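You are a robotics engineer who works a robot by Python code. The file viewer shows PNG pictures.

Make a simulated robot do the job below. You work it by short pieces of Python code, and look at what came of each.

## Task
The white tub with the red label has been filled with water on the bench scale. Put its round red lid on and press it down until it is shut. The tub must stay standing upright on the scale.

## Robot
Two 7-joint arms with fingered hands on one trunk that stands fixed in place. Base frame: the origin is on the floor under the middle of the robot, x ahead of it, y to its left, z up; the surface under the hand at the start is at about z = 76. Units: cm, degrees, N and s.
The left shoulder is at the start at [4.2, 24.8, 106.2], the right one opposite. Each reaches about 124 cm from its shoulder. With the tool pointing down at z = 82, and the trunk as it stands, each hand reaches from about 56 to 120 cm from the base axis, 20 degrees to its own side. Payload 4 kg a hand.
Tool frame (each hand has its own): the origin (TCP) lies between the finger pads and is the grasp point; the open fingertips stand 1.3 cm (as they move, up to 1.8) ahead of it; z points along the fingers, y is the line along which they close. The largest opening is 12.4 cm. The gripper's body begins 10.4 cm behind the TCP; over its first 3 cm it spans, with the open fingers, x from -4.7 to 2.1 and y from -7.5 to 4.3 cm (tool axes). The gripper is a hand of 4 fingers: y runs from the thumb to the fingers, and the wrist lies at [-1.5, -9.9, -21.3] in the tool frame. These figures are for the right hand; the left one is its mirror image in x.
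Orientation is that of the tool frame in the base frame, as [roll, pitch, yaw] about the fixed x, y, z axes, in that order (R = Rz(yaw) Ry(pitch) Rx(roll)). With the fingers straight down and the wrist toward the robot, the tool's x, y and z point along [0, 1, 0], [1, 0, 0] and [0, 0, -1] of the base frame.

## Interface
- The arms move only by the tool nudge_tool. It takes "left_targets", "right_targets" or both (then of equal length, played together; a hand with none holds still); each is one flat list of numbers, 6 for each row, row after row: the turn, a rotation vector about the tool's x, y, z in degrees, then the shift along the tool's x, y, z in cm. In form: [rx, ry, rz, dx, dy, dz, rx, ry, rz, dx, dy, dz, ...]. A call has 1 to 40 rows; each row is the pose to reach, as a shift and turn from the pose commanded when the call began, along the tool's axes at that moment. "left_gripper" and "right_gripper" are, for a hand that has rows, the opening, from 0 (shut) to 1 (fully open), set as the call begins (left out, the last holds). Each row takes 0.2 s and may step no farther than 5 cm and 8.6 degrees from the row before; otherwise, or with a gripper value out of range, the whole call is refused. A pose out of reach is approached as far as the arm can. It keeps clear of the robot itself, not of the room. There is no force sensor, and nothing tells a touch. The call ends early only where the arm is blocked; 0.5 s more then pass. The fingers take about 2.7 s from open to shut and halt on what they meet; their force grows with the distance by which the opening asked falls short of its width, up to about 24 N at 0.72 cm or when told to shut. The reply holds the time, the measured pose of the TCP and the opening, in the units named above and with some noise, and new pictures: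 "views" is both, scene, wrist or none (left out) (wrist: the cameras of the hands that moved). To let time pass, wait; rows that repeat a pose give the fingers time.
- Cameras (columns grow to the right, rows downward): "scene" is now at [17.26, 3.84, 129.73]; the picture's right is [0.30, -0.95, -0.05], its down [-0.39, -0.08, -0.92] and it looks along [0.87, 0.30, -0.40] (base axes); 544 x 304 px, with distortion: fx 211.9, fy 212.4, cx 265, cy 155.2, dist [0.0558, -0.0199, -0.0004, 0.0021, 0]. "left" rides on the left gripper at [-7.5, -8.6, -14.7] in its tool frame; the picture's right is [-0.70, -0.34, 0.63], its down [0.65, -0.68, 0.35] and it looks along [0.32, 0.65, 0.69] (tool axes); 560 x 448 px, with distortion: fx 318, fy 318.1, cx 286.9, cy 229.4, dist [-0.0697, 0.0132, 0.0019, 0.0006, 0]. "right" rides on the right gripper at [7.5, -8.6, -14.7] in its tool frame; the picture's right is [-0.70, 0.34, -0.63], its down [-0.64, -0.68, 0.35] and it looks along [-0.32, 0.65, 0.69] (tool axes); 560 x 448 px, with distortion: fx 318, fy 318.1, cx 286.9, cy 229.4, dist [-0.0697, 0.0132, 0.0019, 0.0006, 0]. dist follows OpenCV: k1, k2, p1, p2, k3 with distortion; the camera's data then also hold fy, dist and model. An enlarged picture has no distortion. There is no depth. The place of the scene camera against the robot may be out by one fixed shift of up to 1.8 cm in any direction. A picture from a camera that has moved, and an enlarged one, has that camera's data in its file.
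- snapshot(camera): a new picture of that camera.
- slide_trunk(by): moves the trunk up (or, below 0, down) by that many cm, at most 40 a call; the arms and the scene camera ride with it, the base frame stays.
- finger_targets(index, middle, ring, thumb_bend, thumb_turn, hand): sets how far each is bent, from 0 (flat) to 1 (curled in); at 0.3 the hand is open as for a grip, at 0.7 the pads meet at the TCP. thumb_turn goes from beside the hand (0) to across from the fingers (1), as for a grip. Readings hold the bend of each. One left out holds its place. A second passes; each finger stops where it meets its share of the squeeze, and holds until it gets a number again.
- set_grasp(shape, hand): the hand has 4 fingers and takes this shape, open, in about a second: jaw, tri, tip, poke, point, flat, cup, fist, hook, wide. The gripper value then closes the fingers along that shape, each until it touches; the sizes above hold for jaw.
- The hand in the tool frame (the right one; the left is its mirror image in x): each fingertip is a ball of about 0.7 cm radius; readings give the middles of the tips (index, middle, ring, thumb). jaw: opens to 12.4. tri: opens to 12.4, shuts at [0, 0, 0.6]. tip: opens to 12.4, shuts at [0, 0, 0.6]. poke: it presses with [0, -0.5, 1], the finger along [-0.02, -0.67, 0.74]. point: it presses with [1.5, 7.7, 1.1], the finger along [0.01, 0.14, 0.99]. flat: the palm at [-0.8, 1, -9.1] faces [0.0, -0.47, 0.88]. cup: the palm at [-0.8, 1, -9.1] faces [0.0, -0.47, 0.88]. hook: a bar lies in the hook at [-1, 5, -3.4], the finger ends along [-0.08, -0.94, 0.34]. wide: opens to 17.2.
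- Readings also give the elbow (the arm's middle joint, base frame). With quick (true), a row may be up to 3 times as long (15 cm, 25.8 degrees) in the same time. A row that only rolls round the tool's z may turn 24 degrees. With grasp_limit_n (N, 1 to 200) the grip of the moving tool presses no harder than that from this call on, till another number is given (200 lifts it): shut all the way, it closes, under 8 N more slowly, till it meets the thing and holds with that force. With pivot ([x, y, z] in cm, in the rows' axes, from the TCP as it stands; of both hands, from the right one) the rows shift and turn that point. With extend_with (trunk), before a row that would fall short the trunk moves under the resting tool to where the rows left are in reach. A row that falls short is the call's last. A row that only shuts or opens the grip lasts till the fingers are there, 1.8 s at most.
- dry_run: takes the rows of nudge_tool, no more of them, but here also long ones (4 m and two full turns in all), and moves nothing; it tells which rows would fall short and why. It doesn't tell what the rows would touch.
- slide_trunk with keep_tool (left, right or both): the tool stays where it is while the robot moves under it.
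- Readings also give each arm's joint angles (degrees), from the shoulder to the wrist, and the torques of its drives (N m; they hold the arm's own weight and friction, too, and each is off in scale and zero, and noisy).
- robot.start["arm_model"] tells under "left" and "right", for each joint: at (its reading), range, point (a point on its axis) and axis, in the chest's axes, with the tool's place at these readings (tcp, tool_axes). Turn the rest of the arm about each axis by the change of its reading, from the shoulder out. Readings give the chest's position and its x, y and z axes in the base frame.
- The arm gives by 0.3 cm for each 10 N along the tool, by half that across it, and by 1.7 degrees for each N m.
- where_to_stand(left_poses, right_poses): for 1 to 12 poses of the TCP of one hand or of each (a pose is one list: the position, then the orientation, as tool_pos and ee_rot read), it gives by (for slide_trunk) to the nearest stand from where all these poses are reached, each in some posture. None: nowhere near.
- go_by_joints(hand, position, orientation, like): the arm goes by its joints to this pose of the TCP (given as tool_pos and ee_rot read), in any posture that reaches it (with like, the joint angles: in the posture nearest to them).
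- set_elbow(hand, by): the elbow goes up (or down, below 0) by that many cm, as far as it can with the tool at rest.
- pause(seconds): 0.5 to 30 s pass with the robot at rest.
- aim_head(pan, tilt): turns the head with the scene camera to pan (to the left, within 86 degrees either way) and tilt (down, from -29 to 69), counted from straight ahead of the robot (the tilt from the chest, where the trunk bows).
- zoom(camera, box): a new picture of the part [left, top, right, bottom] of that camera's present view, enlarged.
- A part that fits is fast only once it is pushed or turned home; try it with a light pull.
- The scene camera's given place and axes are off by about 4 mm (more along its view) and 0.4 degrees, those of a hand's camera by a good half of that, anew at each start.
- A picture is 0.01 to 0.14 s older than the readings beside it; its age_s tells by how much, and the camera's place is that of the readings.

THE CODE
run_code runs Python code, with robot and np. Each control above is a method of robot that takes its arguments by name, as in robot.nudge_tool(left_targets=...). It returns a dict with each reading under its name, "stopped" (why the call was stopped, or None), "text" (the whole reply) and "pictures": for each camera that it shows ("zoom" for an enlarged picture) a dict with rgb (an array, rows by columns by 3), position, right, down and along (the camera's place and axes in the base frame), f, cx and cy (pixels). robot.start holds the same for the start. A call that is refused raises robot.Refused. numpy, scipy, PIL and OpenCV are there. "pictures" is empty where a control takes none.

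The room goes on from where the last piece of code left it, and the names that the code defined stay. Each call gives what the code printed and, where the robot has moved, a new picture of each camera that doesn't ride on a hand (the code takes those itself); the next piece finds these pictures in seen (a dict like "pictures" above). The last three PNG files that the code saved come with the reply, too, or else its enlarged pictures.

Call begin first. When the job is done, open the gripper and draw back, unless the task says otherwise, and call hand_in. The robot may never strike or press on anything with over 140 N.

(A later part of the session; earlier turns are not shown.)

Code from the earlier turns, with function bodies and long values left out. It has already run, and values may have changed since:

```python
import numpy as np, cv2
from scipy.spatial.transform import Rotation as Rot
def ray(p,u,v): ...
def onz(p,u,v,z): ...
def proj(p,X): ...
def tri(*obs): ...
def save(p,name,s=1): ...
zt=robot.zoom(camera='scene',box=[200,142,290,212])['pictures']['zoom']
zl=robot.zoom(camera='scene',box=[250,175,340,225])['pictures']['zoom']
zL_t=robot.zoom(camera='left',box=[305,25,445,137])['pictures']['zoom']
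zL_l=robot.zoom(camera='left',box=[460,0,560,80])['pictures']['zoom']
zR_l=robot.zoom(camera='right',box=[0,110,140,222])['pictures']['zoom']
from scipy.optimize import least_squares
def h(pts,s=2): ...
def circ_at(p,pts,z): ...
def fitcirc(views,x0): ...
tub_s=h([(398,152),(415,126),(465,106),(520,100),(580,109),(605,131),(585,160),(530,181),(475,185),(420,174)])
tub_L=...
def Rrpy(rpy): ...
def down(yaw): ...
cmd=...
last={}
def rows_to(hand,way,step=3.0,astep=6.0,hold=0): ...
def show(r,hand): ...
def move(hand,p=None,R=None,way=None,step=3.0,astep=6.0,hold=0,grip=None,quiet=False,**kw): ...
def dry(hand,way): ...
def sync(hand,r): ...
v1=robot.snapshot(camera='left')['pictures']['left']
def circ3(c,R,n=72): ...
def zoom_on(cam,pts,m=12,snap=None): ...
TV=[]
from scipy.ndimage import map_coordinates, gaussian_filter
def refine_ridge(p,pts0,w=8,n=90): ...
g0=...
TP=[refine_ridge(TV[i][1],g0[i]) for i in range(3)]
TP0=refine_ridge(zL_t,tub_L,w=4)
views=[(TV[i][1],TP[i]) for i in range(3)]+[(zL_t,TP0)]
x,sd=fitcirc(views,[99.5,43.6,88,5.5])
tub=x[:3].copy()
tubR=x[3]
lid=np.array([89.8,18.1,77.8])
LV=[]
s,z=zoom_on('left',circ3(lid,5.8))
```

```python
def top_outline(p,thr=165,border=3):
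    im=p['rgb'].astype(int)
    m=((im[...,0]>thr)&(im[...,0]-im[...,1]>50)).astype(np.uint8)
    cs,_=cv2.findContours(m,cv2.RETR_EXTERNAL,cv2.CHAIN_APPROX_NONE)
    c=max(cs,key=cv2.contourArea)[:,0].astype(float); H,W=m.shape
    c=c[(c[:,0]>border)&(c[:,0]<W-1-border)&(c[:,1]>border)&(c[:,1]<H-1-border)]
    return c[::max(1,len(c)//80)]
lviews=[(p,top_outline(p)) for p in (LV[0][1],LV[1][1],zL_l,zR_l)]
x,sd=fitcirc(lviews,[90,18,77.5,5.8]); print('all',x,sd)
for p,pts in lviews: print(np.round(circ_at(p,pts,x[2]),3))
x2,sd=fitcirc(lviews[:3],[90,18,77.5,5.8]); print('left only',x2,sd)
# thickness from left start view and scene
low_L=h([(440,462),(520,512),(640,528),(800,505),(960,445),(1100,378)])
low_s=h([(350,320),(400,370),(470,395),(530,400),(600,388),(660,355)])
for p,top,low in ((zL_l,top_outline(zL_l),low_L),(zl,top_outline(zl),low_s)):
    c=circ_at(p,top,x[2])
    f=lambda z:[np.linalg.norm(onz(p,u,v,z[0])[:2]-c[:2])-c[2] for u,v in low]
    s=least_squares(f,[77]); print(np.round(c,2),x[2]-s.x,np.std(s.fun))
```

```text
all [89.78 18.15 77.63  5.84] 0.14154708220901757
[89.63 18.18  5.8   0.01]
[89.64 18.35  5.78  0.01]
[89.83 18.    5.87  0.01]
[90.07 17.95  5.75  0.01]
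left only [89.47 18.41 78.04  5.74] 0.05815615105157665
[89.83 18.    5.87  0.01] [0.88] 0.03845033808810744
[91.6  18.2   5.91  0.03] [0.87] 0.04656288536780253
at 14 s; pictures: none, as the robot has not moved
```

```python
r=move('left',[87,20,94],down(8))
def tips(r): print(r['left_shape'],'w',r['left_gripper_width'],'bend',r['left_bend'],r['left_fingertips'])
s,z=zoom_on('left',circ3(lid,5.8)); LV.append((s,z))
r=robot.set_grasp(shape='wide',hand='left'); tips(r)
for g in (0.85,0.75,0.67,0.6):
    r=move('left',grip=g,hold=2,quiet=True); tips(r)
r=robot.set_grasp(shape='tri',hand='left'); tips(r)
for g in (1,0.92,0.85):
    r=move('left',grip=g,hold=2,quiet=True); tips(r)
s=robot.snapshot(camera='left')['pictures']['left']; save(s,'a.png',1.5)
```

```text
t 15.2 stopped None left [87.0, 19.87, 94.44] [179.9, -0.4, 7.8] w 12.36 elbow [48.72, 45.97, 90.65]
  err [ 0.   -0.13  0.44]
wide w 17.08 bend [0.17, 0.19, 0.17, 0.43, 0.97] [[-0.78, 9.32, -1.19], [0.83, 9.23, -1.18], [2.58, 9.3, -1.75], [0.0, -9.06, -1.51]]
wide w 14.66 bend [0.24, 0.25, 0.24, 0.15, 0.97] [[-0.8, 8.02, -0.24], [0.9, 8.11, -0.08], [2.54, 8.12, -0.64], [0.03, -8.07, -0.4]]
wide w 12.89 bend [0.29, 0.29, 0.29, 0.36, 0.98] [[-0.79, 7.1, 0.46], [0.91, 7.17, 0.2], [2.48, 7.3, -0.18], [0.03, -6.93, 0.13]]
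wide w 10.25 bend [0.33, 0.33, 0.33, 0.32, 0.98] [[-0.8, 6.5, 0.5], [0.86, 6.48, 0.49], [2.53, 6.61, 0.02], [-0.07, -6.54, 0.28]]
wide w 10.34 bend [0.36, 0.37, 0.36, 0.37, 0.98] [[-0.76, 5.91, 0.47], [0.91, 5.87, 0.53], [2.53, 5.99, 0.05], [0.05, -5.84, 0.44]]
tri w 11.64 bend [0.3, 0.3, 0.92, 0.19, 0.98] [[-0.89, 6.85, 0.45], [0.86, 6.88, 0.55], [2.44, -1.14, -5.97], [0.06, -6.92, 0.13]]
tri w 11.62 bend [0.3, 0.3, 0.95, 0.19, 0.98] [[-0.89, 6.85, 0.45], [0.86, 6.88, 0.55], [2.32, -1.06, -6.63], [0.06, -6.92, 0.13]]
tri w 11.22 bend [0.34, 0.34, 0.95, 0.32, 0.98] [[-0.89, 6.33, 0.49], [0.85, 6.33, 0.48], [2.42, -0.9, -6.69], [0.02, -6.32, 0.37]]
tri w 10.61 bend [0.36, 0.36, 0.95, 0.36, 0.98] [[-0.93, 5.96, 0.56], [0.87, 5.97, 0.52], [2.42, -0.9, -6.69], [0.02, -6.08, 0.44]]
at 27 s; pictures: scene, a.png
```

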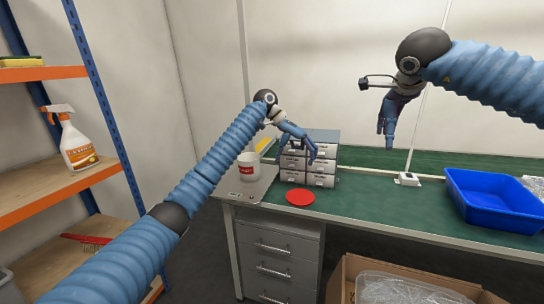

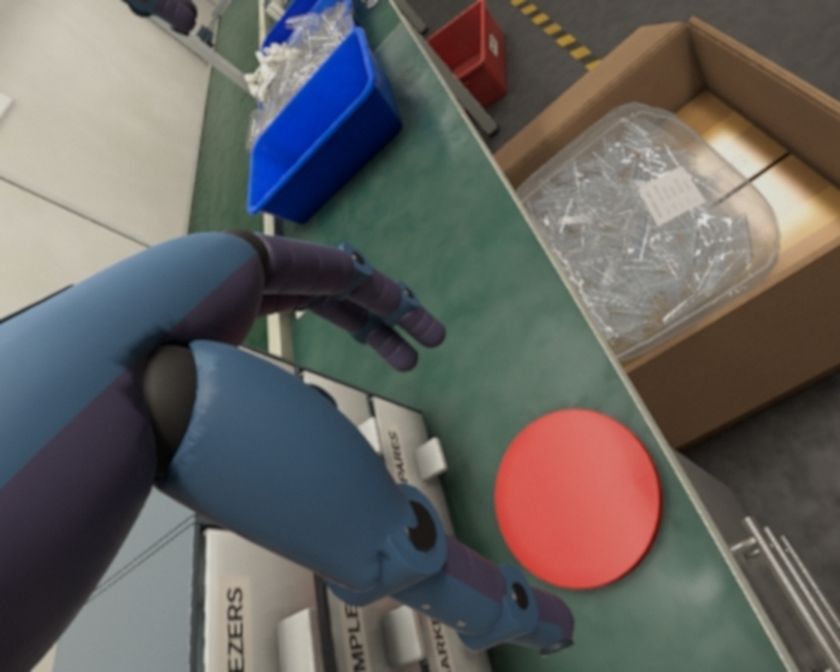

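```python
def corr(p,d):
    q=dict(p); C=np.array([p['right'],p['down'],p['along']]).T
    C2=C@Rot.from_rotvec(np.radians(d[3:6])).as_matrix()
    q['position']=p['position']+C@d[:3]; q['right'],q['down'],q['along']=C2.T
    return q
def rays_c(p,pts):
    pts=np.array(pts,float)
    if p.get('dist') is not None:
        K=np.array([[p['f'],0,p['cx']],[0,p.get('fy',p['f']),p['cy']],[0,0,1]])
        xy=cv2.undistortPoints(pts[:,None],K,np.array(p['dist'],float))[:,0]
    else: xy=(pts-[p['cx'],p['cy']])/p['f']
    return np.c_[xy,np.ones(len(xy))]@np.array([p['right'],p['down'],p['along']])
def cres(p,pts,c):
    D=rays_c(p,pts); o=p['position']; P=o+D*((c[2]-o[2])/D[:,2])[:,None]
    return np.linalg.norm(P[:,:2]-c[:2],axis=1)-c[3]
lidv=[(p,top_outline(p)) for p in (LV[0][1],LV[1][1],LV[2][1],zL_l)]
tubv=views
def BA(x):
    d=x[8:14]; out=[]
    for p,pts in tubv: out.append(cres(corr(p,d),pts,x[0:4])/0.04*np.sqrt(4/len(pts)))
    for p,pts in lidv: out.append(cres(corr(p,d),pts,x[4:8])/0.04*np.sqrt(4/len(pts)))
    out.append(d/[.2,.2,.3,.25,.25,.25])
    return np.concatenate(out)
s=least_squares(BA,np.r_[tub,5.3,89.5,18.3,77.8,5.75,np.zeros(6)])
print(s.x,'cost',s.cost); print('sd',np.sqrt(np.diag(np.linalg.inv(s.jac.T@s.jac))))
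dL=s.x[8:14]
for p,pts in tubv: print(np.round(circ_at(corr(p,dL),pts,s.x[2]),3))
for p,pts in lidv: print(np.round(circ_at(corr(p,dL),pts,s.x[6]),3))
BAx=s.x.copy()
```

```text
[97.78 44.14 89.27  5.31 89.93 18.29 77.49  5.84 -0.03  0.03 -0.02 -0.03
 -0.28  0.19] cost 23.881038683916614
sd [0.05 0.04 0.25 0.01 0.08 0.06 0.26 0.03 0.15 0.09 0.17 0.07 0.11 0.07]
[97.71 44.25  5.32  0.02]
[97.87 44.12  5.29  0.01]
[97.77 44.1   5.3   0.02]
[97.78 44.12  5.31  0.04]
[89.92 18.25  5.84  0.02]
[89.93 18.31  5.83  0.02]
[89.95 18.31  5.84  0.01]
[89.91 18.22  5.88  0.02]
at 27 s; pictures: none, as the robot has not moved
```

```python
tub=BAx[:3].copy(); tubR=BAx[3]; lid=BAx[4:7].copy(); lidR=BAx[7]
a=robot.aim_head(pan=-50,tilt=30)['pictures']['scene']; save(a,'a.png',2)
robot.aim_head(pan=20,tilt=25)
def pitched(yaw,pitch):  # fingers lean away from the wrist side by pitch
    return down(yaw)*Rot.from_rotvec([-pitch,0,0],degrees=True)
Rr=pitched(100,42); print(Rr.as_matrix())
pr=np.array([76,2,83.]); print('cam',pr+Rr.apply([7.5,-8.6,-14.7]),'thumb',pr+Rr.apply([0,-7.7,1]),'wrist',pr+Rr.apply([-1.5,-9.9,-21.3]))
dry('right',[([76,-5,100],Rr),(pr,Rr)])
```

```text
[[-0.17  0.73  0.66]
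 [ 0.98  0.13  0.12]
 [ 0.    0.67 -0.74]]
cam [58.72  6.57 88.17] thumb [71.02  1.12 77.1 ] wrist [54.98 -3.23 92.2 ]
right hand would fall short: row 2 (row 2: joint 5 at its end (1 is at the shoulder); short by 16.8 cm and 0.0 degrees; another posture of the arm reaches the last pose; with extend_with the robot looks for a place from which the rows are in reach)
right fingertips at the last pose, as now bent (base frame): [[81.1, 3.7, 87.4], [81.4, 2.0, 87.4], [81.5, 0.3, 87.9], [70.9, 1.1, 78.5]]
at 31 s; pictures: scene, a.png
```

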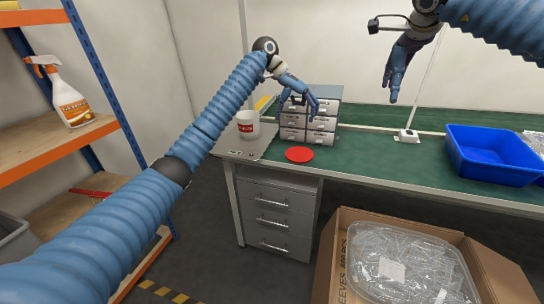

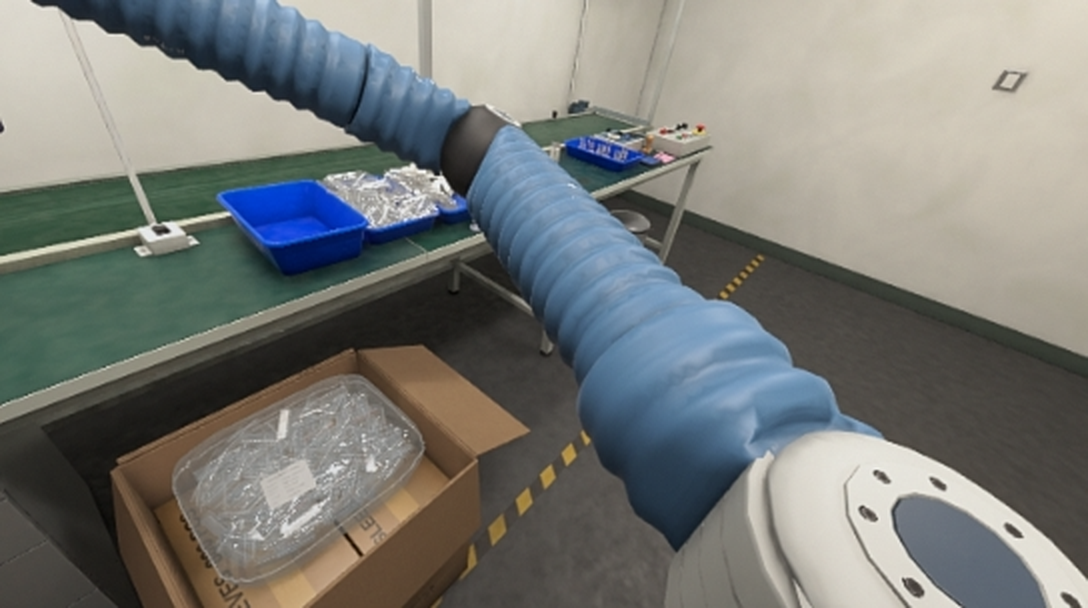

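```python
r=move('right',[64,-20,105],down(90))
r=robot.go_by_joints(hand='right',position=[64,-20,98],orientation=list(Rr.as_euler('xyz',degrees=True)))
print(r['text']); sync('right',r)
dry('right',[(pr,Rr)])
```

```text
t 33.9 stopped None right [63.7, -19.94, 105.2] [-179.9, -0.1, 90.1] w 12.38 elbow [39.36, -63.11, 107.78]
  err [-0.3   0.06  0.2 ]
t: 42.7
left_tool_pos: [86.86, 19.98, 94.27]
left_ee_rot: [-179.9, -0.1, 7.8]
left_gripper_width: 10.64
left_shape: tri
left_bend: [0.36, 0.36, 0.95, 0.35, 0.98]
left_fingertips: [[-0.93, 5.96, 0.56], [0.87, 5.97, 0.52], [2.42, -0.9, -6.69], [0.02, -6.08, 0.44]]
left_joint angles: [75.8, 26.5, -33.5, 76.9, 82.5, -99.7, -42.8]
left_joint torques: [50.58, 2.69, 9.55, 8.19, 0.23, 0.4, 0.01]
left_elbow: [48.82, 46.11, 90.64]
right_tool_pos: [63.9, -20.15, 98.07]
right_ee_rot: [138.1, -0.1, 100.3]
right_gripper_width: 12.38
right_shape: jaw
right_bend: [0.3, 0.3, 0.3, 0.3, 0.98]
right_fingertips: [[0.78, 6.88, 0.55], [-0.84, 6.99, 0.47], [-2.59, 7.03, 0.05], [0.05, -6.88, 0.15]]
right_joint angles: [-42.8, 119.2, 49.9, 143.8, 10.1, -63.5, 104.1]
right_joint torques: [30.1, 15.09, 10.82, -1.97, -0.51, -0.16, -0.24]
right_elbow: [27.52, -68.83, 121.55]
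trunk travel left (down, up): [-22.5, 25.3]
chest position: [0.88, -0.1, 106.69]
chest axes: [[0.9875, 0.0001, -0.1578], [0.0, 1.0, 0.0009], [0.1578, -0.0009, 0.9875]]
head pan, tilt: [19.9, 25.0]
right hand would fall short: row 1 (row 1: joint 1, 2 at its end (1 is at the shoulder); short by 6.1 cm and 0.0 degrees; another posture of the arm reaches the last pose; with extend_with the robot looks for a place from which the rows are in reach)
right fingertips at the last pose, as now bent (base frame): [[81.5, 3.8, 87.2], [81.8, 2.1, 87.2], [81.8, 0.4, 87.6], [71.3, 1.2, 78.2]]
at 43 s; pictures: scene
```

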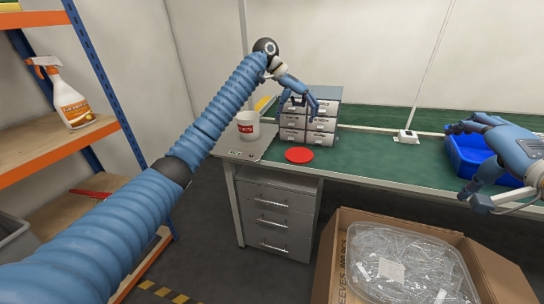

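```python
try:
    r=robot.go_by_joints(hand='right',position=[67,-17,96],orientation=list(Rr.as_euler('xyz',degrees=True)),like=[45,35,-45,125,45,-60,30])
    print(r['text']); sync('right',r)
    dry('right',[(pr,Rr)])
except robot.Refused as e: print(e)
```

```text
t: 51.3
left_tool_pos: [86.87, 19.98, 94.27]
left_ee_rot: [-179.9, -0.1, 7.8]
left_gripper_width: 10.64
left_shape: tri
left_bend: [0.36, 0.36, 0.95, 0.35, 0.98]
left_fingertips: [[-0.93, 5.96, 0.56], [0.87, 5.97, 0.52], [2.42, -0.9, -6.69], [0.02, -6.08, 0.44]]
left_joint angles: [76.2, 26.5, -33.6, 76.9, 82.7, -99.8, -42.7]
left_joint torques: [50.63, 3.05, 11.06, 8.19, 0.39, 0.49, -0.02]
left_elbow: [49.08, 46.48, 90.51]
right_tool_pos: [66.99, -17.0, 96.03]
right_ee_rot: [138.1, -0.3, 99.7]
right_gripper_width: 12.38
right_shape: jaw
right_bend: [0.3, 0.3, 0.3, 0.3, 0.98]
right_fingertips: [[0.78, 6.88, 0.55], [-0.84, 6.99, 0.47], [-2.59, 7.03, 0.05], [0.05, -6.88, 0.15]]
right_joint angles: [94.4, 60.9, -85.4, 140.0, 11.4, -70.0, 83.9]
right_joint torques: [34.49, -1.01, 11.49, -0.19, -0.64, 0.1, -0.18]
right_elbow: [32.51, -68.52, 104.12]
trunk travel left (down, up): [-22.5, 25.3]
chest position: [0.86, -0.04, 106.55]
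chest axes: [[0.987, 0.0001, -0.1606], [0.0, 1.0, 0.0009], [0.1606, -0.0009, 0.987]]
head pan, tilt: [19.9, 25.0]
every row is in reach
right fingertips at the last pose, as now bent (base frame): [[81.2, 3.8, 87.2], [81.5, 2.1, 87.2], [81.5, 0.4, 87.6], [71.0, 1.1, 78.2]]
at 51 s; pictures: scene
```

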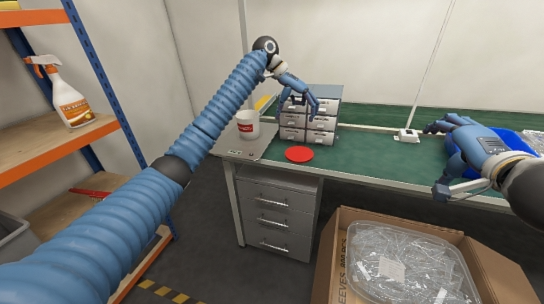

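```python
r=move('right',pr,Rr)
r=move('left',grip=1,hold=2,quiet=True); tips(r)
r=robot.finger_targets(index=0.26,middle=0.26,thumb_bend=0.26,hand='left'); tips(r)
sR=robot.snapshot(camera='right')['pictures']['right']
sL=robot.snapshot(camera='left')['pictures']['left']
save(np.hstack([sL['rgb'],sR['rgb']]),'a.png',1.5)
```

```text
t 54.3 stopped None right [75.87, 1.82, 82.93] [138.0, 0.2, 100.3] w 12.38 elbow [48.12, -50.96, 95.78]
  err [-0.13 -0.18 -0.07]
tri w 11.58 bend [0.3, 0.3, 0.95, 0.11, 0.98] [[-0.87, 6.91, 0.49], [0.85, 6.95, 0.49], [2.42, -0.9, -6.69], [0.03, -6.92, 0.06]]
fingers w 13.17 bend [0.26, 0.26, 0.95, 0.3, 0.98] [[-0.95, 7.58, 0.29], [0.93, 7.69, 0.55], [2.42, -0.9, -6.69], [-0.01, -7.06, 0.17]]
at 61 s; pictures: scene, a.png
```

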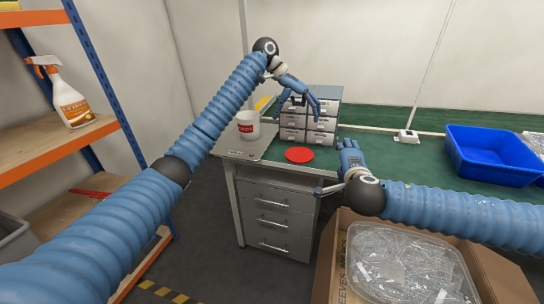

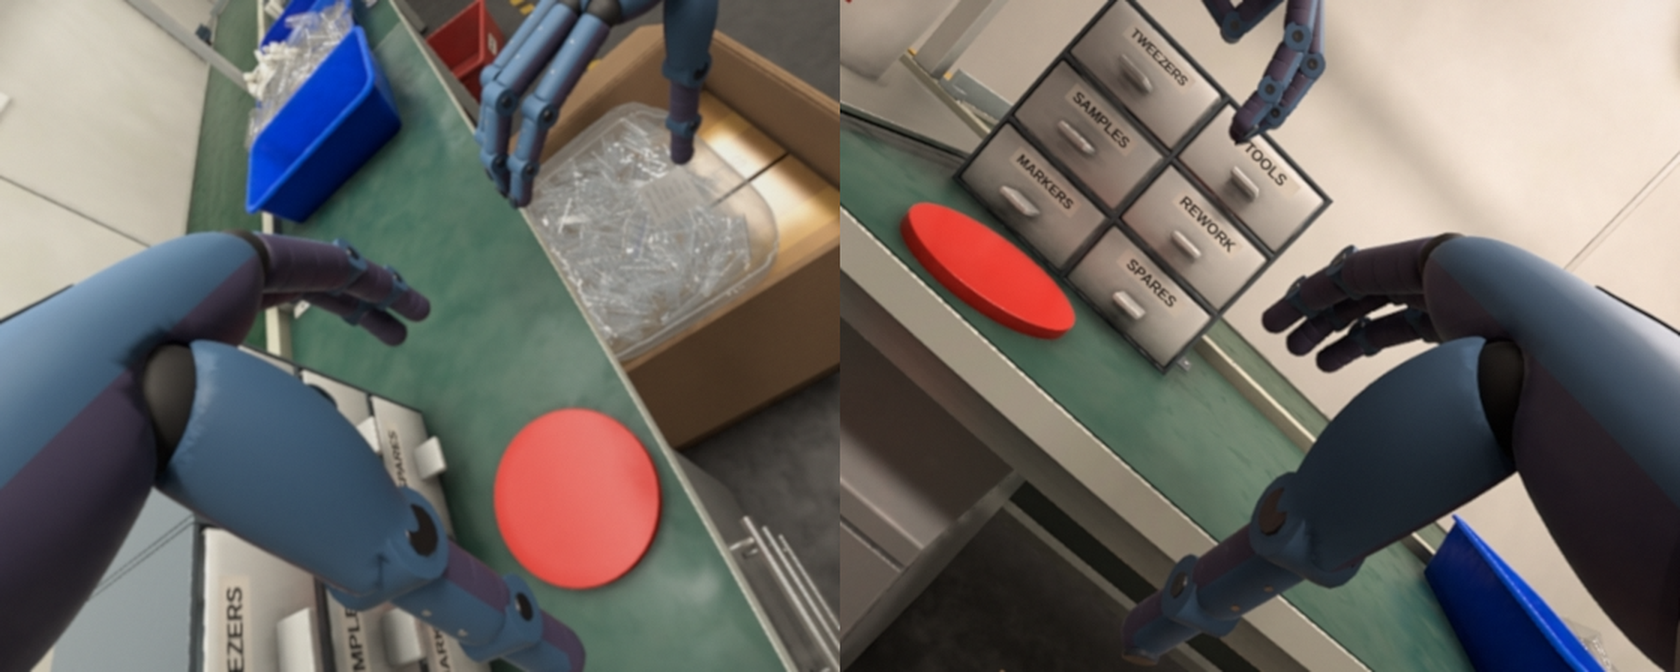

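```python
def upright(p,target,f=1500,W=1000,H=600):
    o=p['position']; al=np.array(target,float)-o; al/=np.linalg.norm(al)
    ri=np.cross(al,[0,0,1]); ri/=np.linalg.norm(ri); dn=np.cross(al,ri)
    u,v=np.meshgrid(np.arange(W),np.arange(H))
    D=al+((u-W/2)/f)[...,None]*ri+((v-H/2)/f)[...,None]*dn
    uv=proj(p,o+D.reshape(-1,3)*30).reshape(H,W,2).astype(np.float32) if p.get('dist') is not None else None
    if uv is None:
        zc=D@p['along']; uv=np.stack([p['f']*(D@p['right'])/zc+p['cx'],p['f']*(D@p['down'])/zc+p['cy']],-1).astype(np.float32)
    return dict(rgb=cv2.remap(p['rgb'],uv[...,0],uv[...,1],cv2.INTER_CUBIC),position=o,right=ri,down=dn,along=al,f=f,cx=W/2,cy=H/2)
def meas(hand,n=3):
    P=[];Q=[]
    for i in range(n):
        r=robot.snapshot(camera=hand) if False else robot.pause(seconds=0.5)
        P.append(r[hand+'_tool_pos']);Q.append(Rrpy(r[hand+'_ee_rot']).as_quat())
    last['r']=r
    return np.mean(P,0),Rot.from_quat(Q).mean()
def tipsW(r,hand='left'):
    return np.array(r[hand+'_tool_pos'])+Rrpy(r[hand+'_ee_rot']).apply(r[hand+'_fingertips'])
def servo(hand,p,R,n=2,tol=0.06,**kw):
    p=np.array(p,float)
    for i in range(n):
        r=last['r']; pm=np.array(r[hand+'_tool_pos']); Rm=Rrpy(r[hand+'_ee_rot'])
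        dp=p-pm; dR=R*Rm.inv()
        if np.linalg.norm(dp)<tol and np.degrees(dR.magnitude())<0.25: break
        r=move(hand,cmd[hand][0]+dp,dR*cmd[hand][1],quiet=True,hold=1,**kw)
    r=last['r']; show(r,hand); print('  off',np.array(r[hand+'_tool_pos'])-p)
    return r
Rg=down(8)*Rot.from_rotvec([-0.9,0,0],degrees=True)
print(Rg.apply([[0,6.5,0.5],[0,-6.5,0.3]]))
pg=np.array([89.93,18.29,81.5])
r=move('left',[89.9,18.3,86],Rg)
r=move('left',pg,Rg,step=1.5)
r=servo('left',pg,Rg); print(tipsW(r))
def side(c,ext=9,name='b.png',zs=(-1,3),f=1600):
    pts=np.vstack([circ3([c[0],c[1],c[2]+dz],ext) for dz in zs])
    s,z=zoom_on('right',pts,m=3); u=upright(z,c,f=f); save(u,name); return z,u
zR,uR=side(lid)
sL=robot.snapshot(camera='left')['pictures']['left']; save(sL,'a.png',2)
```

```text
[[ 0.91 -6.44 -0.4 ]
 [-0.9   6.43 -0.4 ]]
t 62.2 stopped None left [89.69, 18.25, 86.5] [179.4, -0.1, 7.8] w 13.17 elbow [48.56, 44.25, 87.42]
  err [-0.21 -0.05  0.5 ]
t 63.5 stopped None left [89.8, 18.28, 81.92] [179.0, 0.1, 7.9] w 13.17 elbow [47.56, 44.4, 85.42]
  err [-0.13 -0.01  0.42]
t 64.7 stopped None left [89.85, 18.33, 81.57] [179.4, -0.1, 8.2] w 13.17 elbow [47.61, 44.69, 85.39]
  off [-0.08  0.04  0.07]
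[[89.99 10.69 81.36]
 [91.87 10.85 81.1 ]
 [92.1  19.63 88.25]
 [88.83 25.31 81.33]]
at 65 s; pictures: scene, b.png, a.png
```

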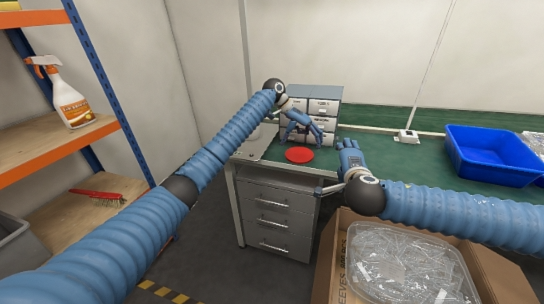

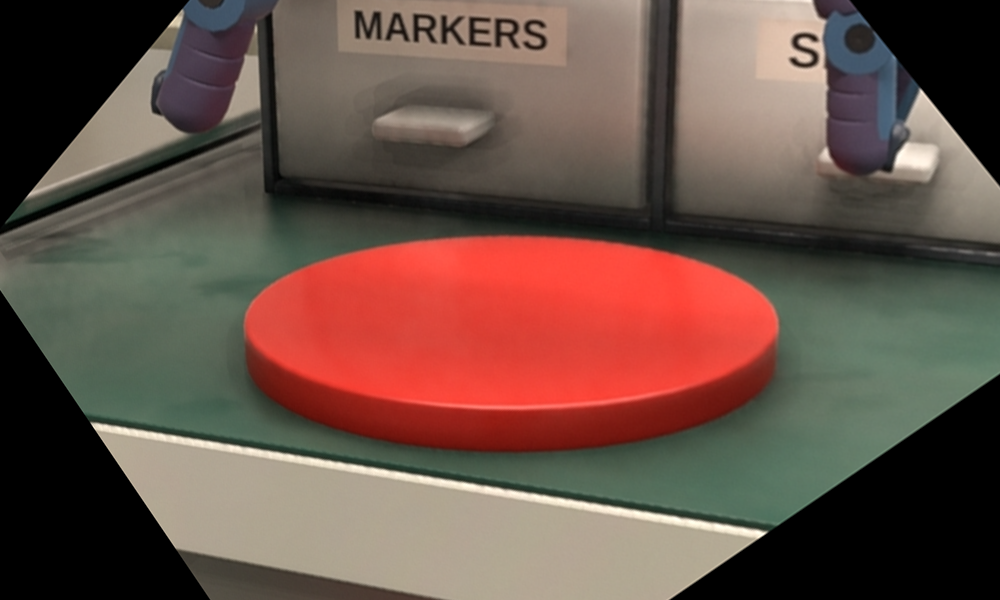

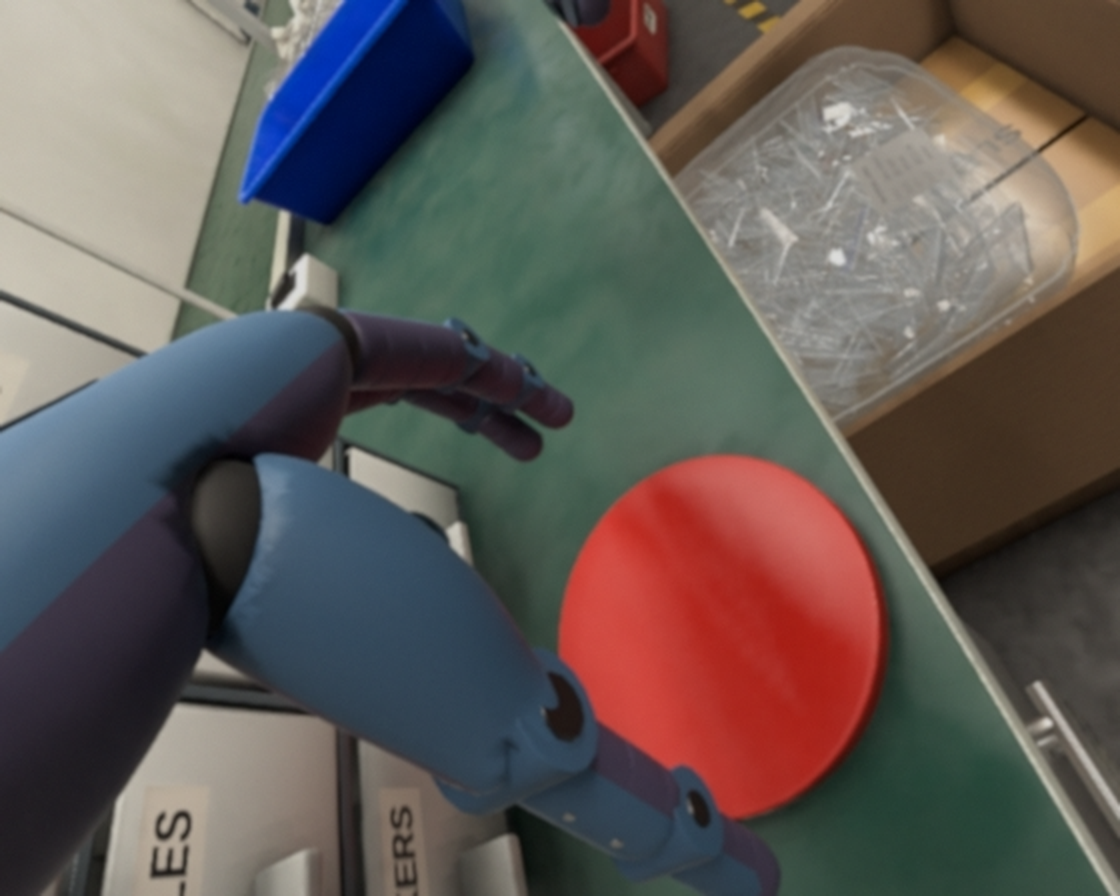

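```python
T=tipsW(last['r']); print(proj(uR,T)); print('left cam tips',proj(corr(sL,dL),T)*2+.5,proj(sL,T)*2+.5)
s_,zc=zoom_on('left',circ3(lid,5.9),m=6); save(zc,'a.png',2)
def red_outline(p,border=3,n=120):
    im=p['rgb'].astype(float); red=(im[...,0]-im[...,1])/(im.sum(2)+20)
    m=(red>0.12).astype(np.uint8)
    cs,_=cv2.findContours(m,cv2.RETR_EXTERNAL,cv2.CHAIN_APPROX_NONE)
    c=max(cs,key=cv2.contourArea)[:,0].astype(float); H,W=m.shape
    c=c[(c[:,0]>border)&(c[:,0]<W-1-border)&(c[:,1]>border)&(c[:,1]<H-1-border)]
    return c[::max(1,len(c)//n)]
def sil_res(p,pts,c,R,th,nrm=(0,0,1)):
    # signed distance (cm) of rays from the silhouette of a disc, top centre c
    n=np.array(nrm,float); n/=np.linalg.norm(n)
    D=rays_c(p,pts); o=p['position']; ds=[]
    for k in np.linspace(0,th,5):
        cc=np.array(c)-k*n
        P=o+D*(((cc-o)@n)/(D@n))[:,None]
        ds.append(np.linalg.norm(P-cc,axis=1)-R)
    return np.min(ds,0)
oc=red_outline(zc); oR=red_outline(zR)
f=lambda x: sil_res(corr(zc,dL),oc,x,5.84,0.95)
s=least_squares(f,lid,loss='cauchy',f_scale=0.03); print('left near',s.x,np.median(abs(s.fun)))
f=lambda x: sil_res(zR,oR,x[:3],5.84,x[3])
s=least_squares(f,np.r_[lid,0.95],loss='cauchy',f_scale=0.05); print('right',s.x,np.median(abs(s.fun)))
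```

```text
[[ 862.62  154.16]
 [ 867.96  146.96]
 [ 477.01 -214.9 ]
 [ 185.02  114.55]]
left cam tips [[564.79 411.52]
 [533.72 446.19]
 [376.89 636.42]
 [749.7  861.02]] [[561.13 412.61]
 [529.92 447.18]
 [371.45 638.03]
 [744.28 863.59]]
left near [89.86 18.27 77.6 ] 0.015041615739044722
right [90.49 18.24 77.21  1.03] 0.023016075369710176
at 65 s; pictures: a.png
```

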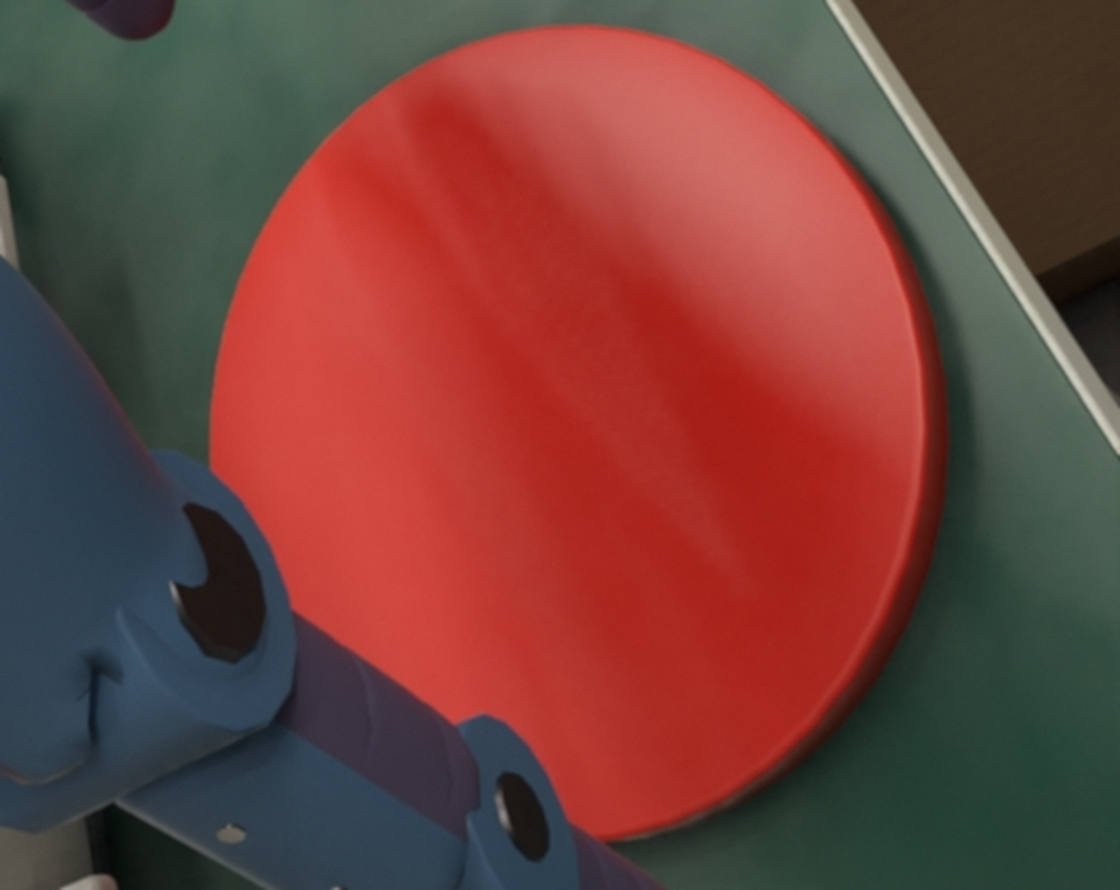

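```python
pg=np.array([89.88,18.27,78.5])
d=pg-np.array(last['r']['left_tool_pos'])
r=move('left',cmd['left'][0]+d,None,step=0.7,hold=1)
r=servo('left',pg,Rg); print(tipsW(r)); tips(r); print(r['left_joint torques'])
zR,uR=side(lid)
sL=robot.snapshot(camera='left')['pictures']['left']; save(sL,'a.png',2)
```

```text
t 66.1 stopped None left [89.93, 18.36, 78.58] [179.4, -0.1, 8.1] w 13.17 elbow [46.8, 44.4, 83.74]
  err [-0.08  0.13  0.46]
t 67.1 stopped None left [89.82, 18.06, 78.32] [178.8, -0.1, 8.0] w 13.17 elbow [46.76, 44.43, 83.38]
  off [-0.06 -0.21 -0.18]
[[89.94 10.42 78.19]
 [91.81 10.56 77.93]
 [92.06 19.42 84.99]
 [88.83 25.04 78.  ]]
fingers w 13.17 bend [0.26, 0.26, 0.95, 0.3, 0.98] [[-0.95, 7.58, 0.29], [0.93, 7.69, 0.55], [2.42, -0.9, -6.69], [-0.01, -7.06, 0.17]]
[50.97, 4.14, 10.75, 9.56, 0.44, 0.36, -0.16]
at 67 s; pictures: scene, b.png, a.png
```

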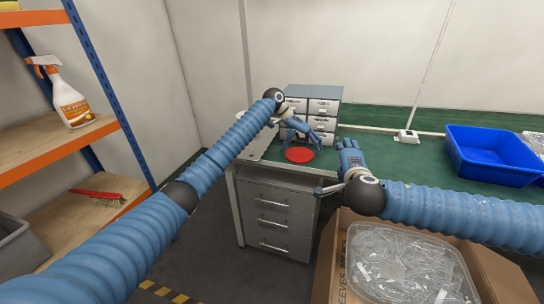

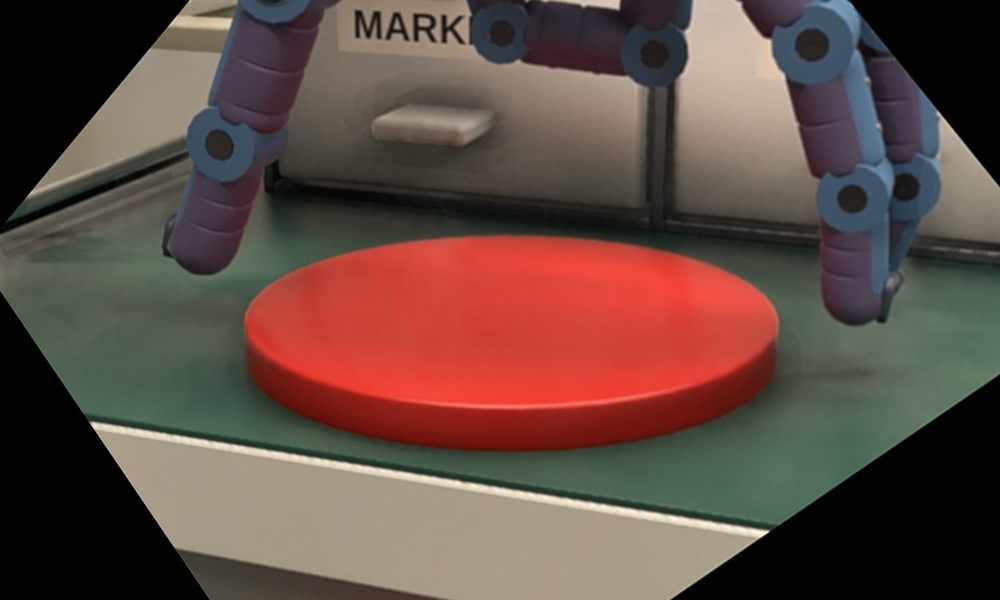

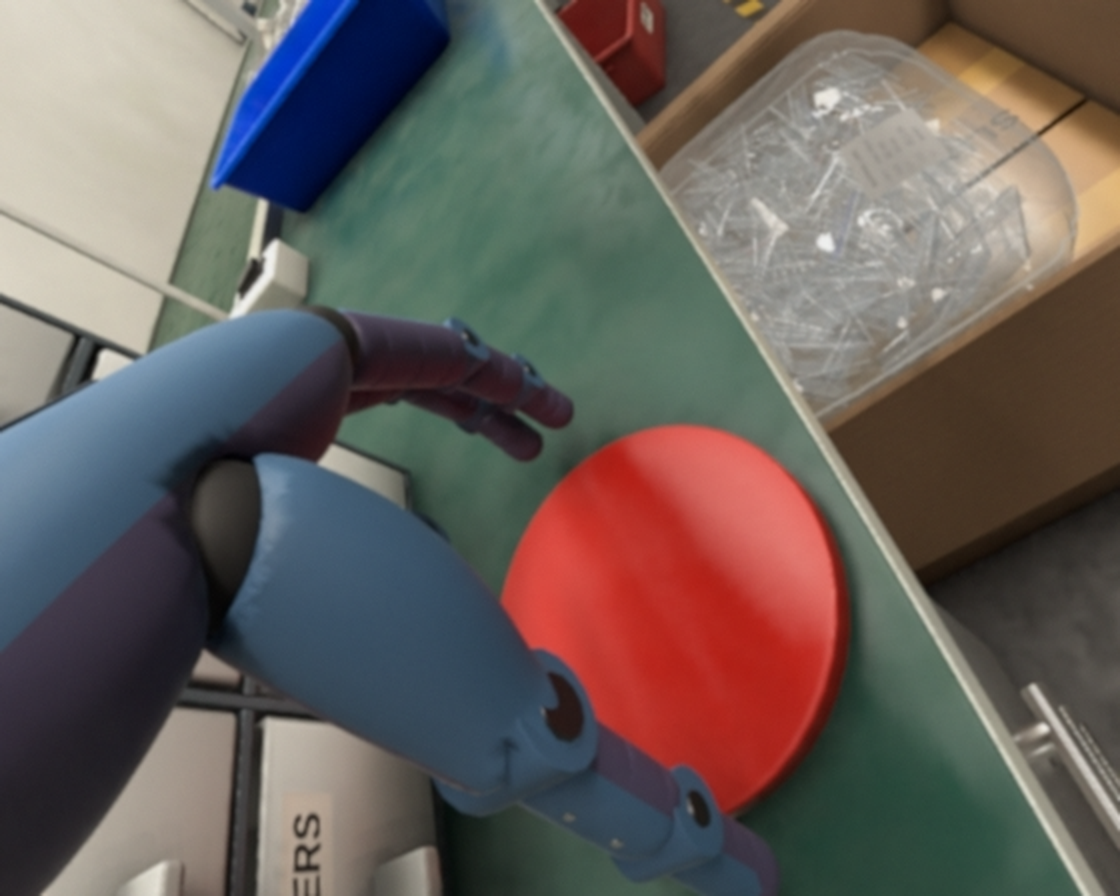

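```python
def rep(r,hand='left'):
    T=tipsW(r,hand)
    print('cmdz %.2f'%cmd[hand][0][2],r[hand+'_tool_pos'],r[hand+'_ee_rot'],'tipz',T[[0,1,3],2],'tq',r[hand+'_joint torques'])
r=move('left',cmd['left'][0]+[0.03,0.15,0.2],None,grip=1,hold=3,quiet=True); rep(r); tips(r)
T=tipsW(r); print(T)
for i in (0,3):
    print('tip',proj(uR,T[i]),'table under it',proj(uR,[T[i][0]+0.6,T[i][1],76.18]))
for k in range(3):
    r=move('left',cmd['left'][0]+[0,0,-0.2],None,hold=1,quiet=True); rep(r)
zR,uR=side(lid)
```

```text
cmdz 78.16 [89.79, 18.43, 78.55] [178.8, -0.1, 8.0] tipz [78.19 78.19 78.3 ] tq [50.97, 3.27, 11.03, 10.51, 0.4, 0.22, 0.05]
tri w 12.34 bend [0.3, 0.3, 0.95, 0.3, 0.98] [[-0.96, 6.87, 0.5], [0.91, 6.99, 0.51], [2.42, -0.9, -6.69], [0.0, -6.91, 0.11]]
[[89.8  11.48 78.19]
 [91.67 11.63 78.19]
 [92.03 19.79 85.22]
 [88.83 25.27 78.3 ]]
tip [[810.95 305.67]] table under it [[810.42 388.36]]
tip [[194.54 246.7 ]] table under it [[213.3  327.06]]
cmdz 77.96 [89.81, 18.28, 78.44] [178.8, -0.1, 8.0] tipz [78.08 78.08 78.19] tq [49.69, 3.48, 10.6, 9.46, 0.41, 0.3, -0.08]
cmdz 77.76 [89.87, 18.36, 78.01] [178.8, -0.1, 8.0] tipz [77.65 77.65 77.76] tq [49.79, 4.09, 10.78, 9.75, 0.34, 0.44, -0.03]
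cmdz 77.56 [89.92, 18.2, 77.87] [178.8, -0.1, 8.0] tipz [77.51 77.51 77.62] tq [50.2, 3.48, 10.52, 9.66, 0.56, 0.43, 0.06]
at 70 s; pictures: scene, b.png
```

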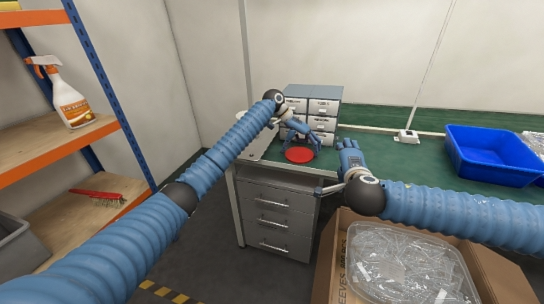

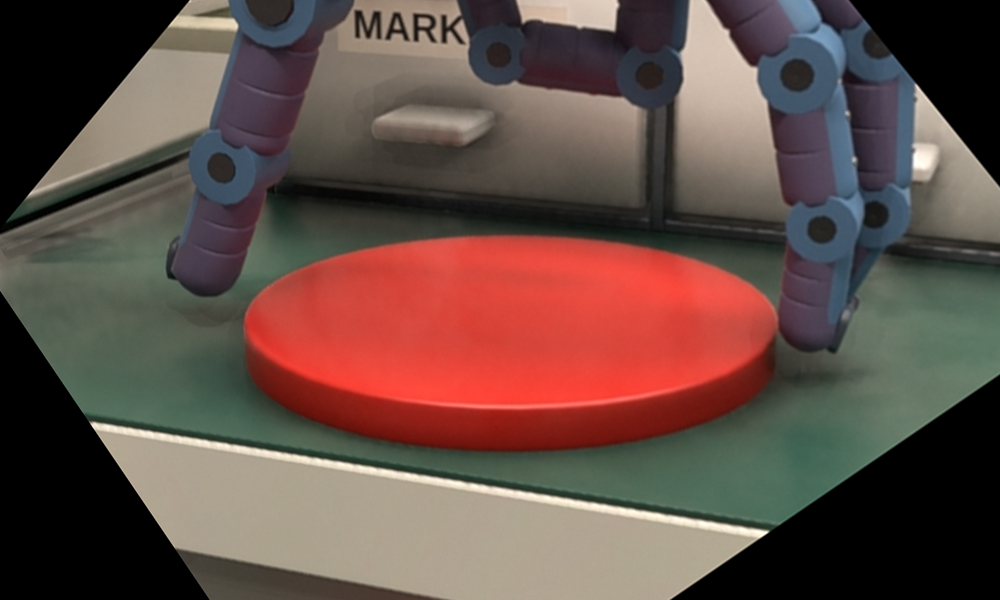

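```python
for k in range(5):
    r=move('left',cmd['left'][0]+[0,0.01,-0.15],None,hold=1,quiet=True); rep(r)
    if r['left_joint torques'][0]<47.5: break
tips(r)
zR,uR=side(lid)
```

```text
cmdz 77.41 [89.67, 18.18, 77.68] [178.8, -0.1, 8.0] tipz [77.32 77.32 77.43] tq [50.84, 5.24, 11.07, 10.57, 0.51, 0.39, -0.02]
cmdz 77.26 [89.78, 18.31, 77.51] [178.8, -0.1, 8.0] tipz [77.15 77.15 77.26] tq [51.08, 4.82, 10.44, 10.34, 0.59, 0.37, -0.03]
cmdz 77.11 [89.76, 18.36, 77.36] [178.8, -0.1, 8.0] tipz [77.   77.   77.11] tq [50.43, 4.44, 11.01, 10.63, 0.46, 0.24, 0.0]
cmdz 76.96 [89.76, 18.34, 77.21] [178.8, -0.1, 8.0] tipz [76.85 76.85 76.96] tq [50.44, 3.54, 10.81, 10.75, 0.37, 0.29, -0.07]
cmdz 76.81 [89.72, 18.26, 77.09] [178.8, -0.2, 8.0] tipz [76.73 76.73 76.84] tq [49.48, 4.6, 11.08, 9.52, 0.38, 0.37, 0.05]
tri w 12.34 bend [0.3, 0.3, 0.95, 0.3, 0.98] [[-0.96, 6.87, 0.5], [0.91, 6.99, 0.51], [2.42, -0.9, -6.69], [0.0, -6.91, 0.11]]
at 72 s; pictures: scene, b.png
```

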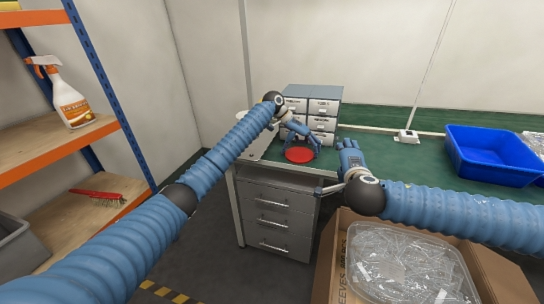

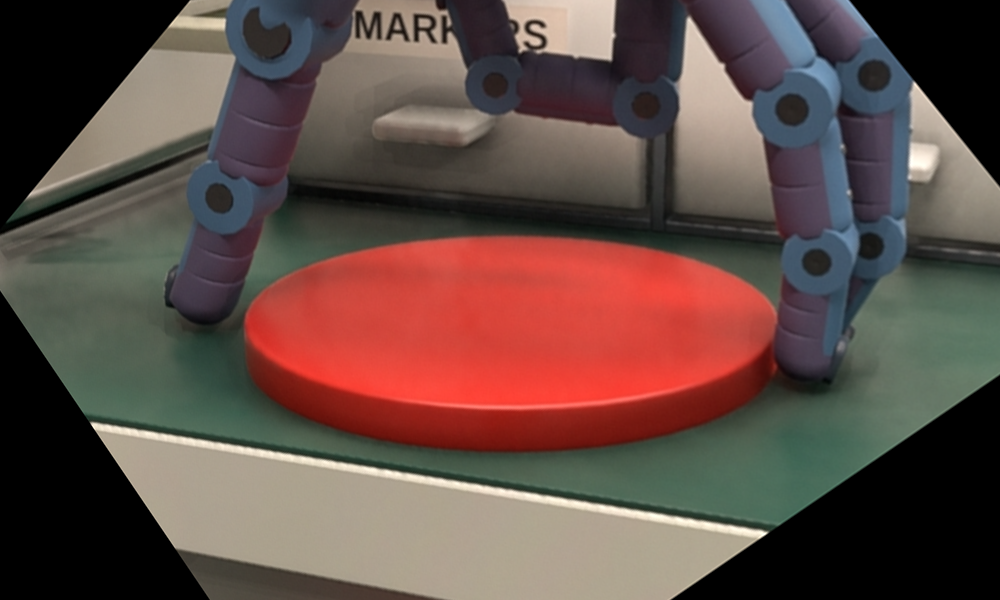

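```python
r=move('left',cmd['left'][0]+[0.08,-0.03,0.06],None,hold=1,quiet=True); rep(r)
r=move('left',grip=0.0,hold=3,quiet=True,grasp_limit_n=8); rep(r); tips(r)
r=robot.pause(seconds=1); last['r']=r; rep(r); tips(r)
zR,uR=side(lid)
sL=robot.snapshot(camera='left')['pictures']['left']; save(sL,'a.png',2)
```

```text
cmdz 76.87 [89.93, 18.23, 77.2] [178.8, -0.1, 8.0] tipz [76.84 76.82 76.95] tq [50.51, 4.55, 9.74, 11.06, 0.26, 0.36, 0.0]
cmdz 76.87 [89.82, 18.25, 77.19] [179.0, -0.3, 8.1] tipz [76.74 76.87 76.75] tq [49.02, 4.01, 10.12, 8.39, 0.26, 0.14, -0.05]
tri w 11.17 bend [0.34, 0.34, 1.0, 0.32, 0.98] [[-0.86, 6.28, 0.56], [0.92, 6.28, 0.43], [2.39, -0.79, -7.6], [0.05, -6.49, 0.33]]
cmdz 76.87 [89.83, 18.26, 77.18] [179.1, -0.2, 8.1] tipz [76.72 76.85 76.75] tq [48.28, 4.13, 9.6, 9.0, 0.31, 0.2, -0.02]
tri w 11.17 bend [0.34, 0.34, 1.0, 0.32, 0.98] [[-0.86, 6.28, 0.56], [0.92, 6.28, 0.43], [2.4, -0.59, -7.92], [0.05, -6.49, 0.33]]
at 75 s; pictures: scene, b.png, a.png
```

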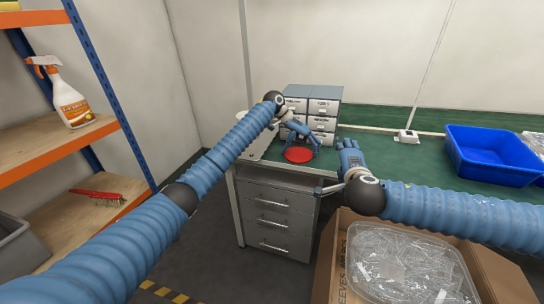

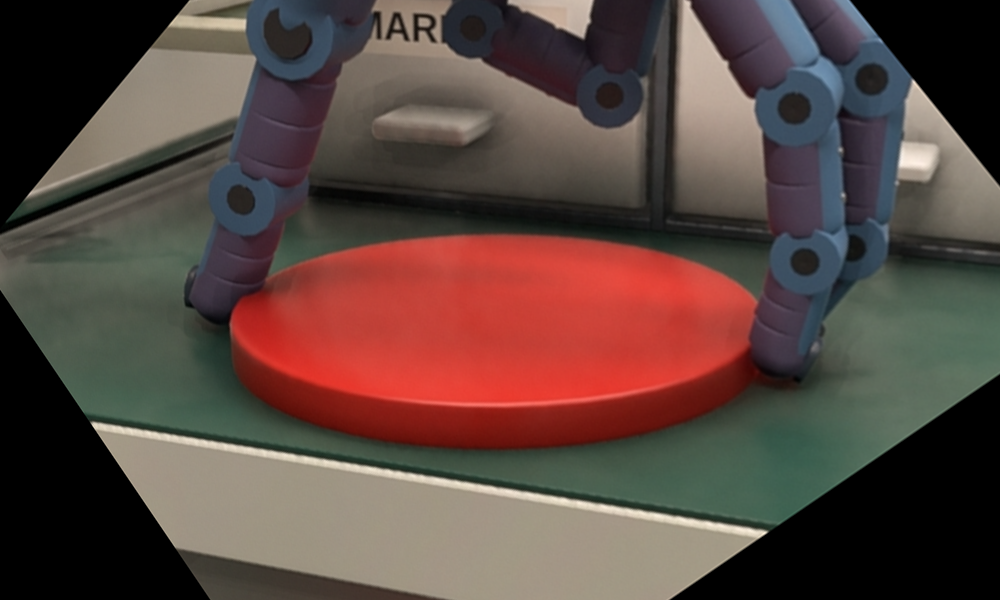

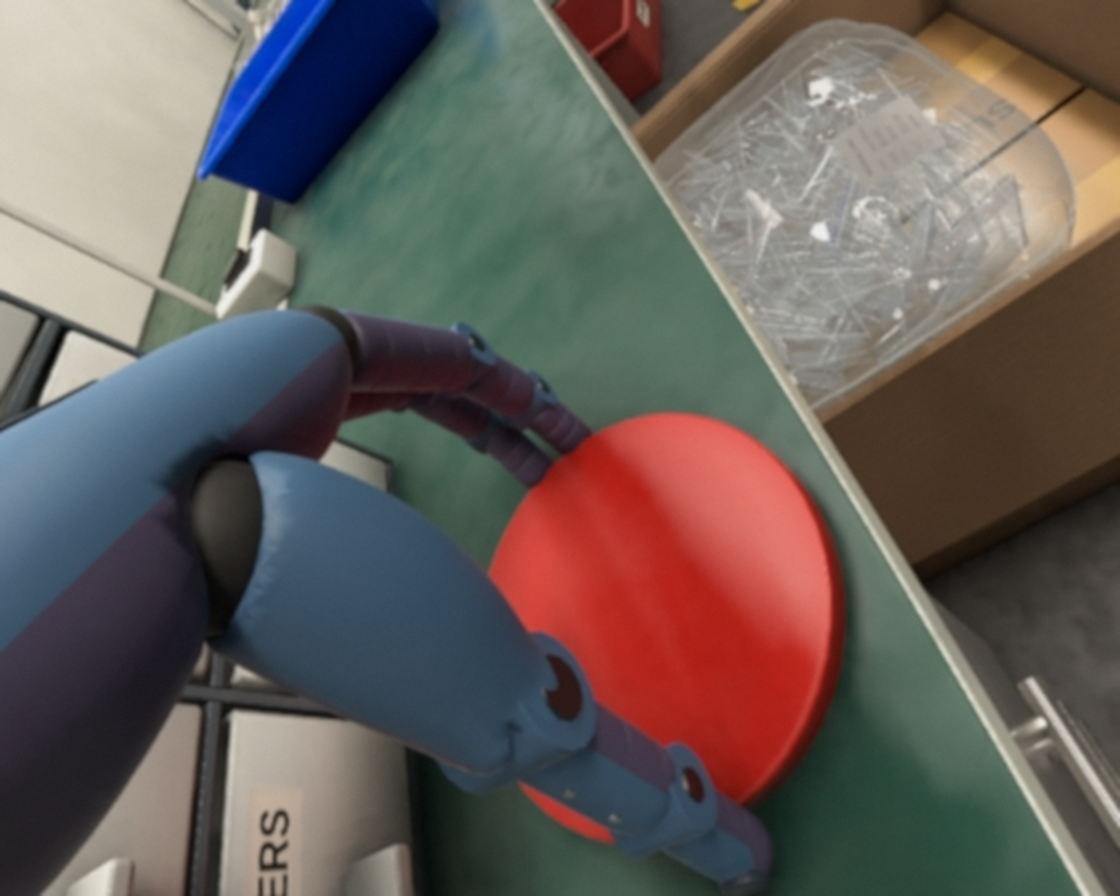

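```python
LBOX=[235,195,440,432]
def lidpic():
    z=robot.zoom(camera='left',box=LBOX)['pictures']['zoom']; return z
z_flat=lidpic(); r_flat=last['r']; zR_flat=zR
r=move('left',cmd['left'][0]+[0,0,2],None,step=0.4,hold=2,quiet=True); rep(r); tips(r)
z_up=lidpic()
zR,uR=side(lid+[0,0,1])
save(np.hstack([z_flat['rgb'],z_up['rgb']]),'a.png',1.5)
```

```text
cmdz 78.87 [89.97, 18.22, 79.15] [178.8, 0.0, 8.1] tipz [78.67 78.73 78.66] tq [50.25, 4.23, 11.0, 10.5, 0.44, 0.3, 0.04]
tri w 7.27 bend [0.49, 0.48, 0.95, 0.45, 0.99] [[-0.83, 3.89, 0.56], [0.89, 4.13, 0.51], [2.37, -0.96, -6.64], [-0.02, -4.77, 0.39]]
at 79 s; pictures: scene, b.png, a.png
```

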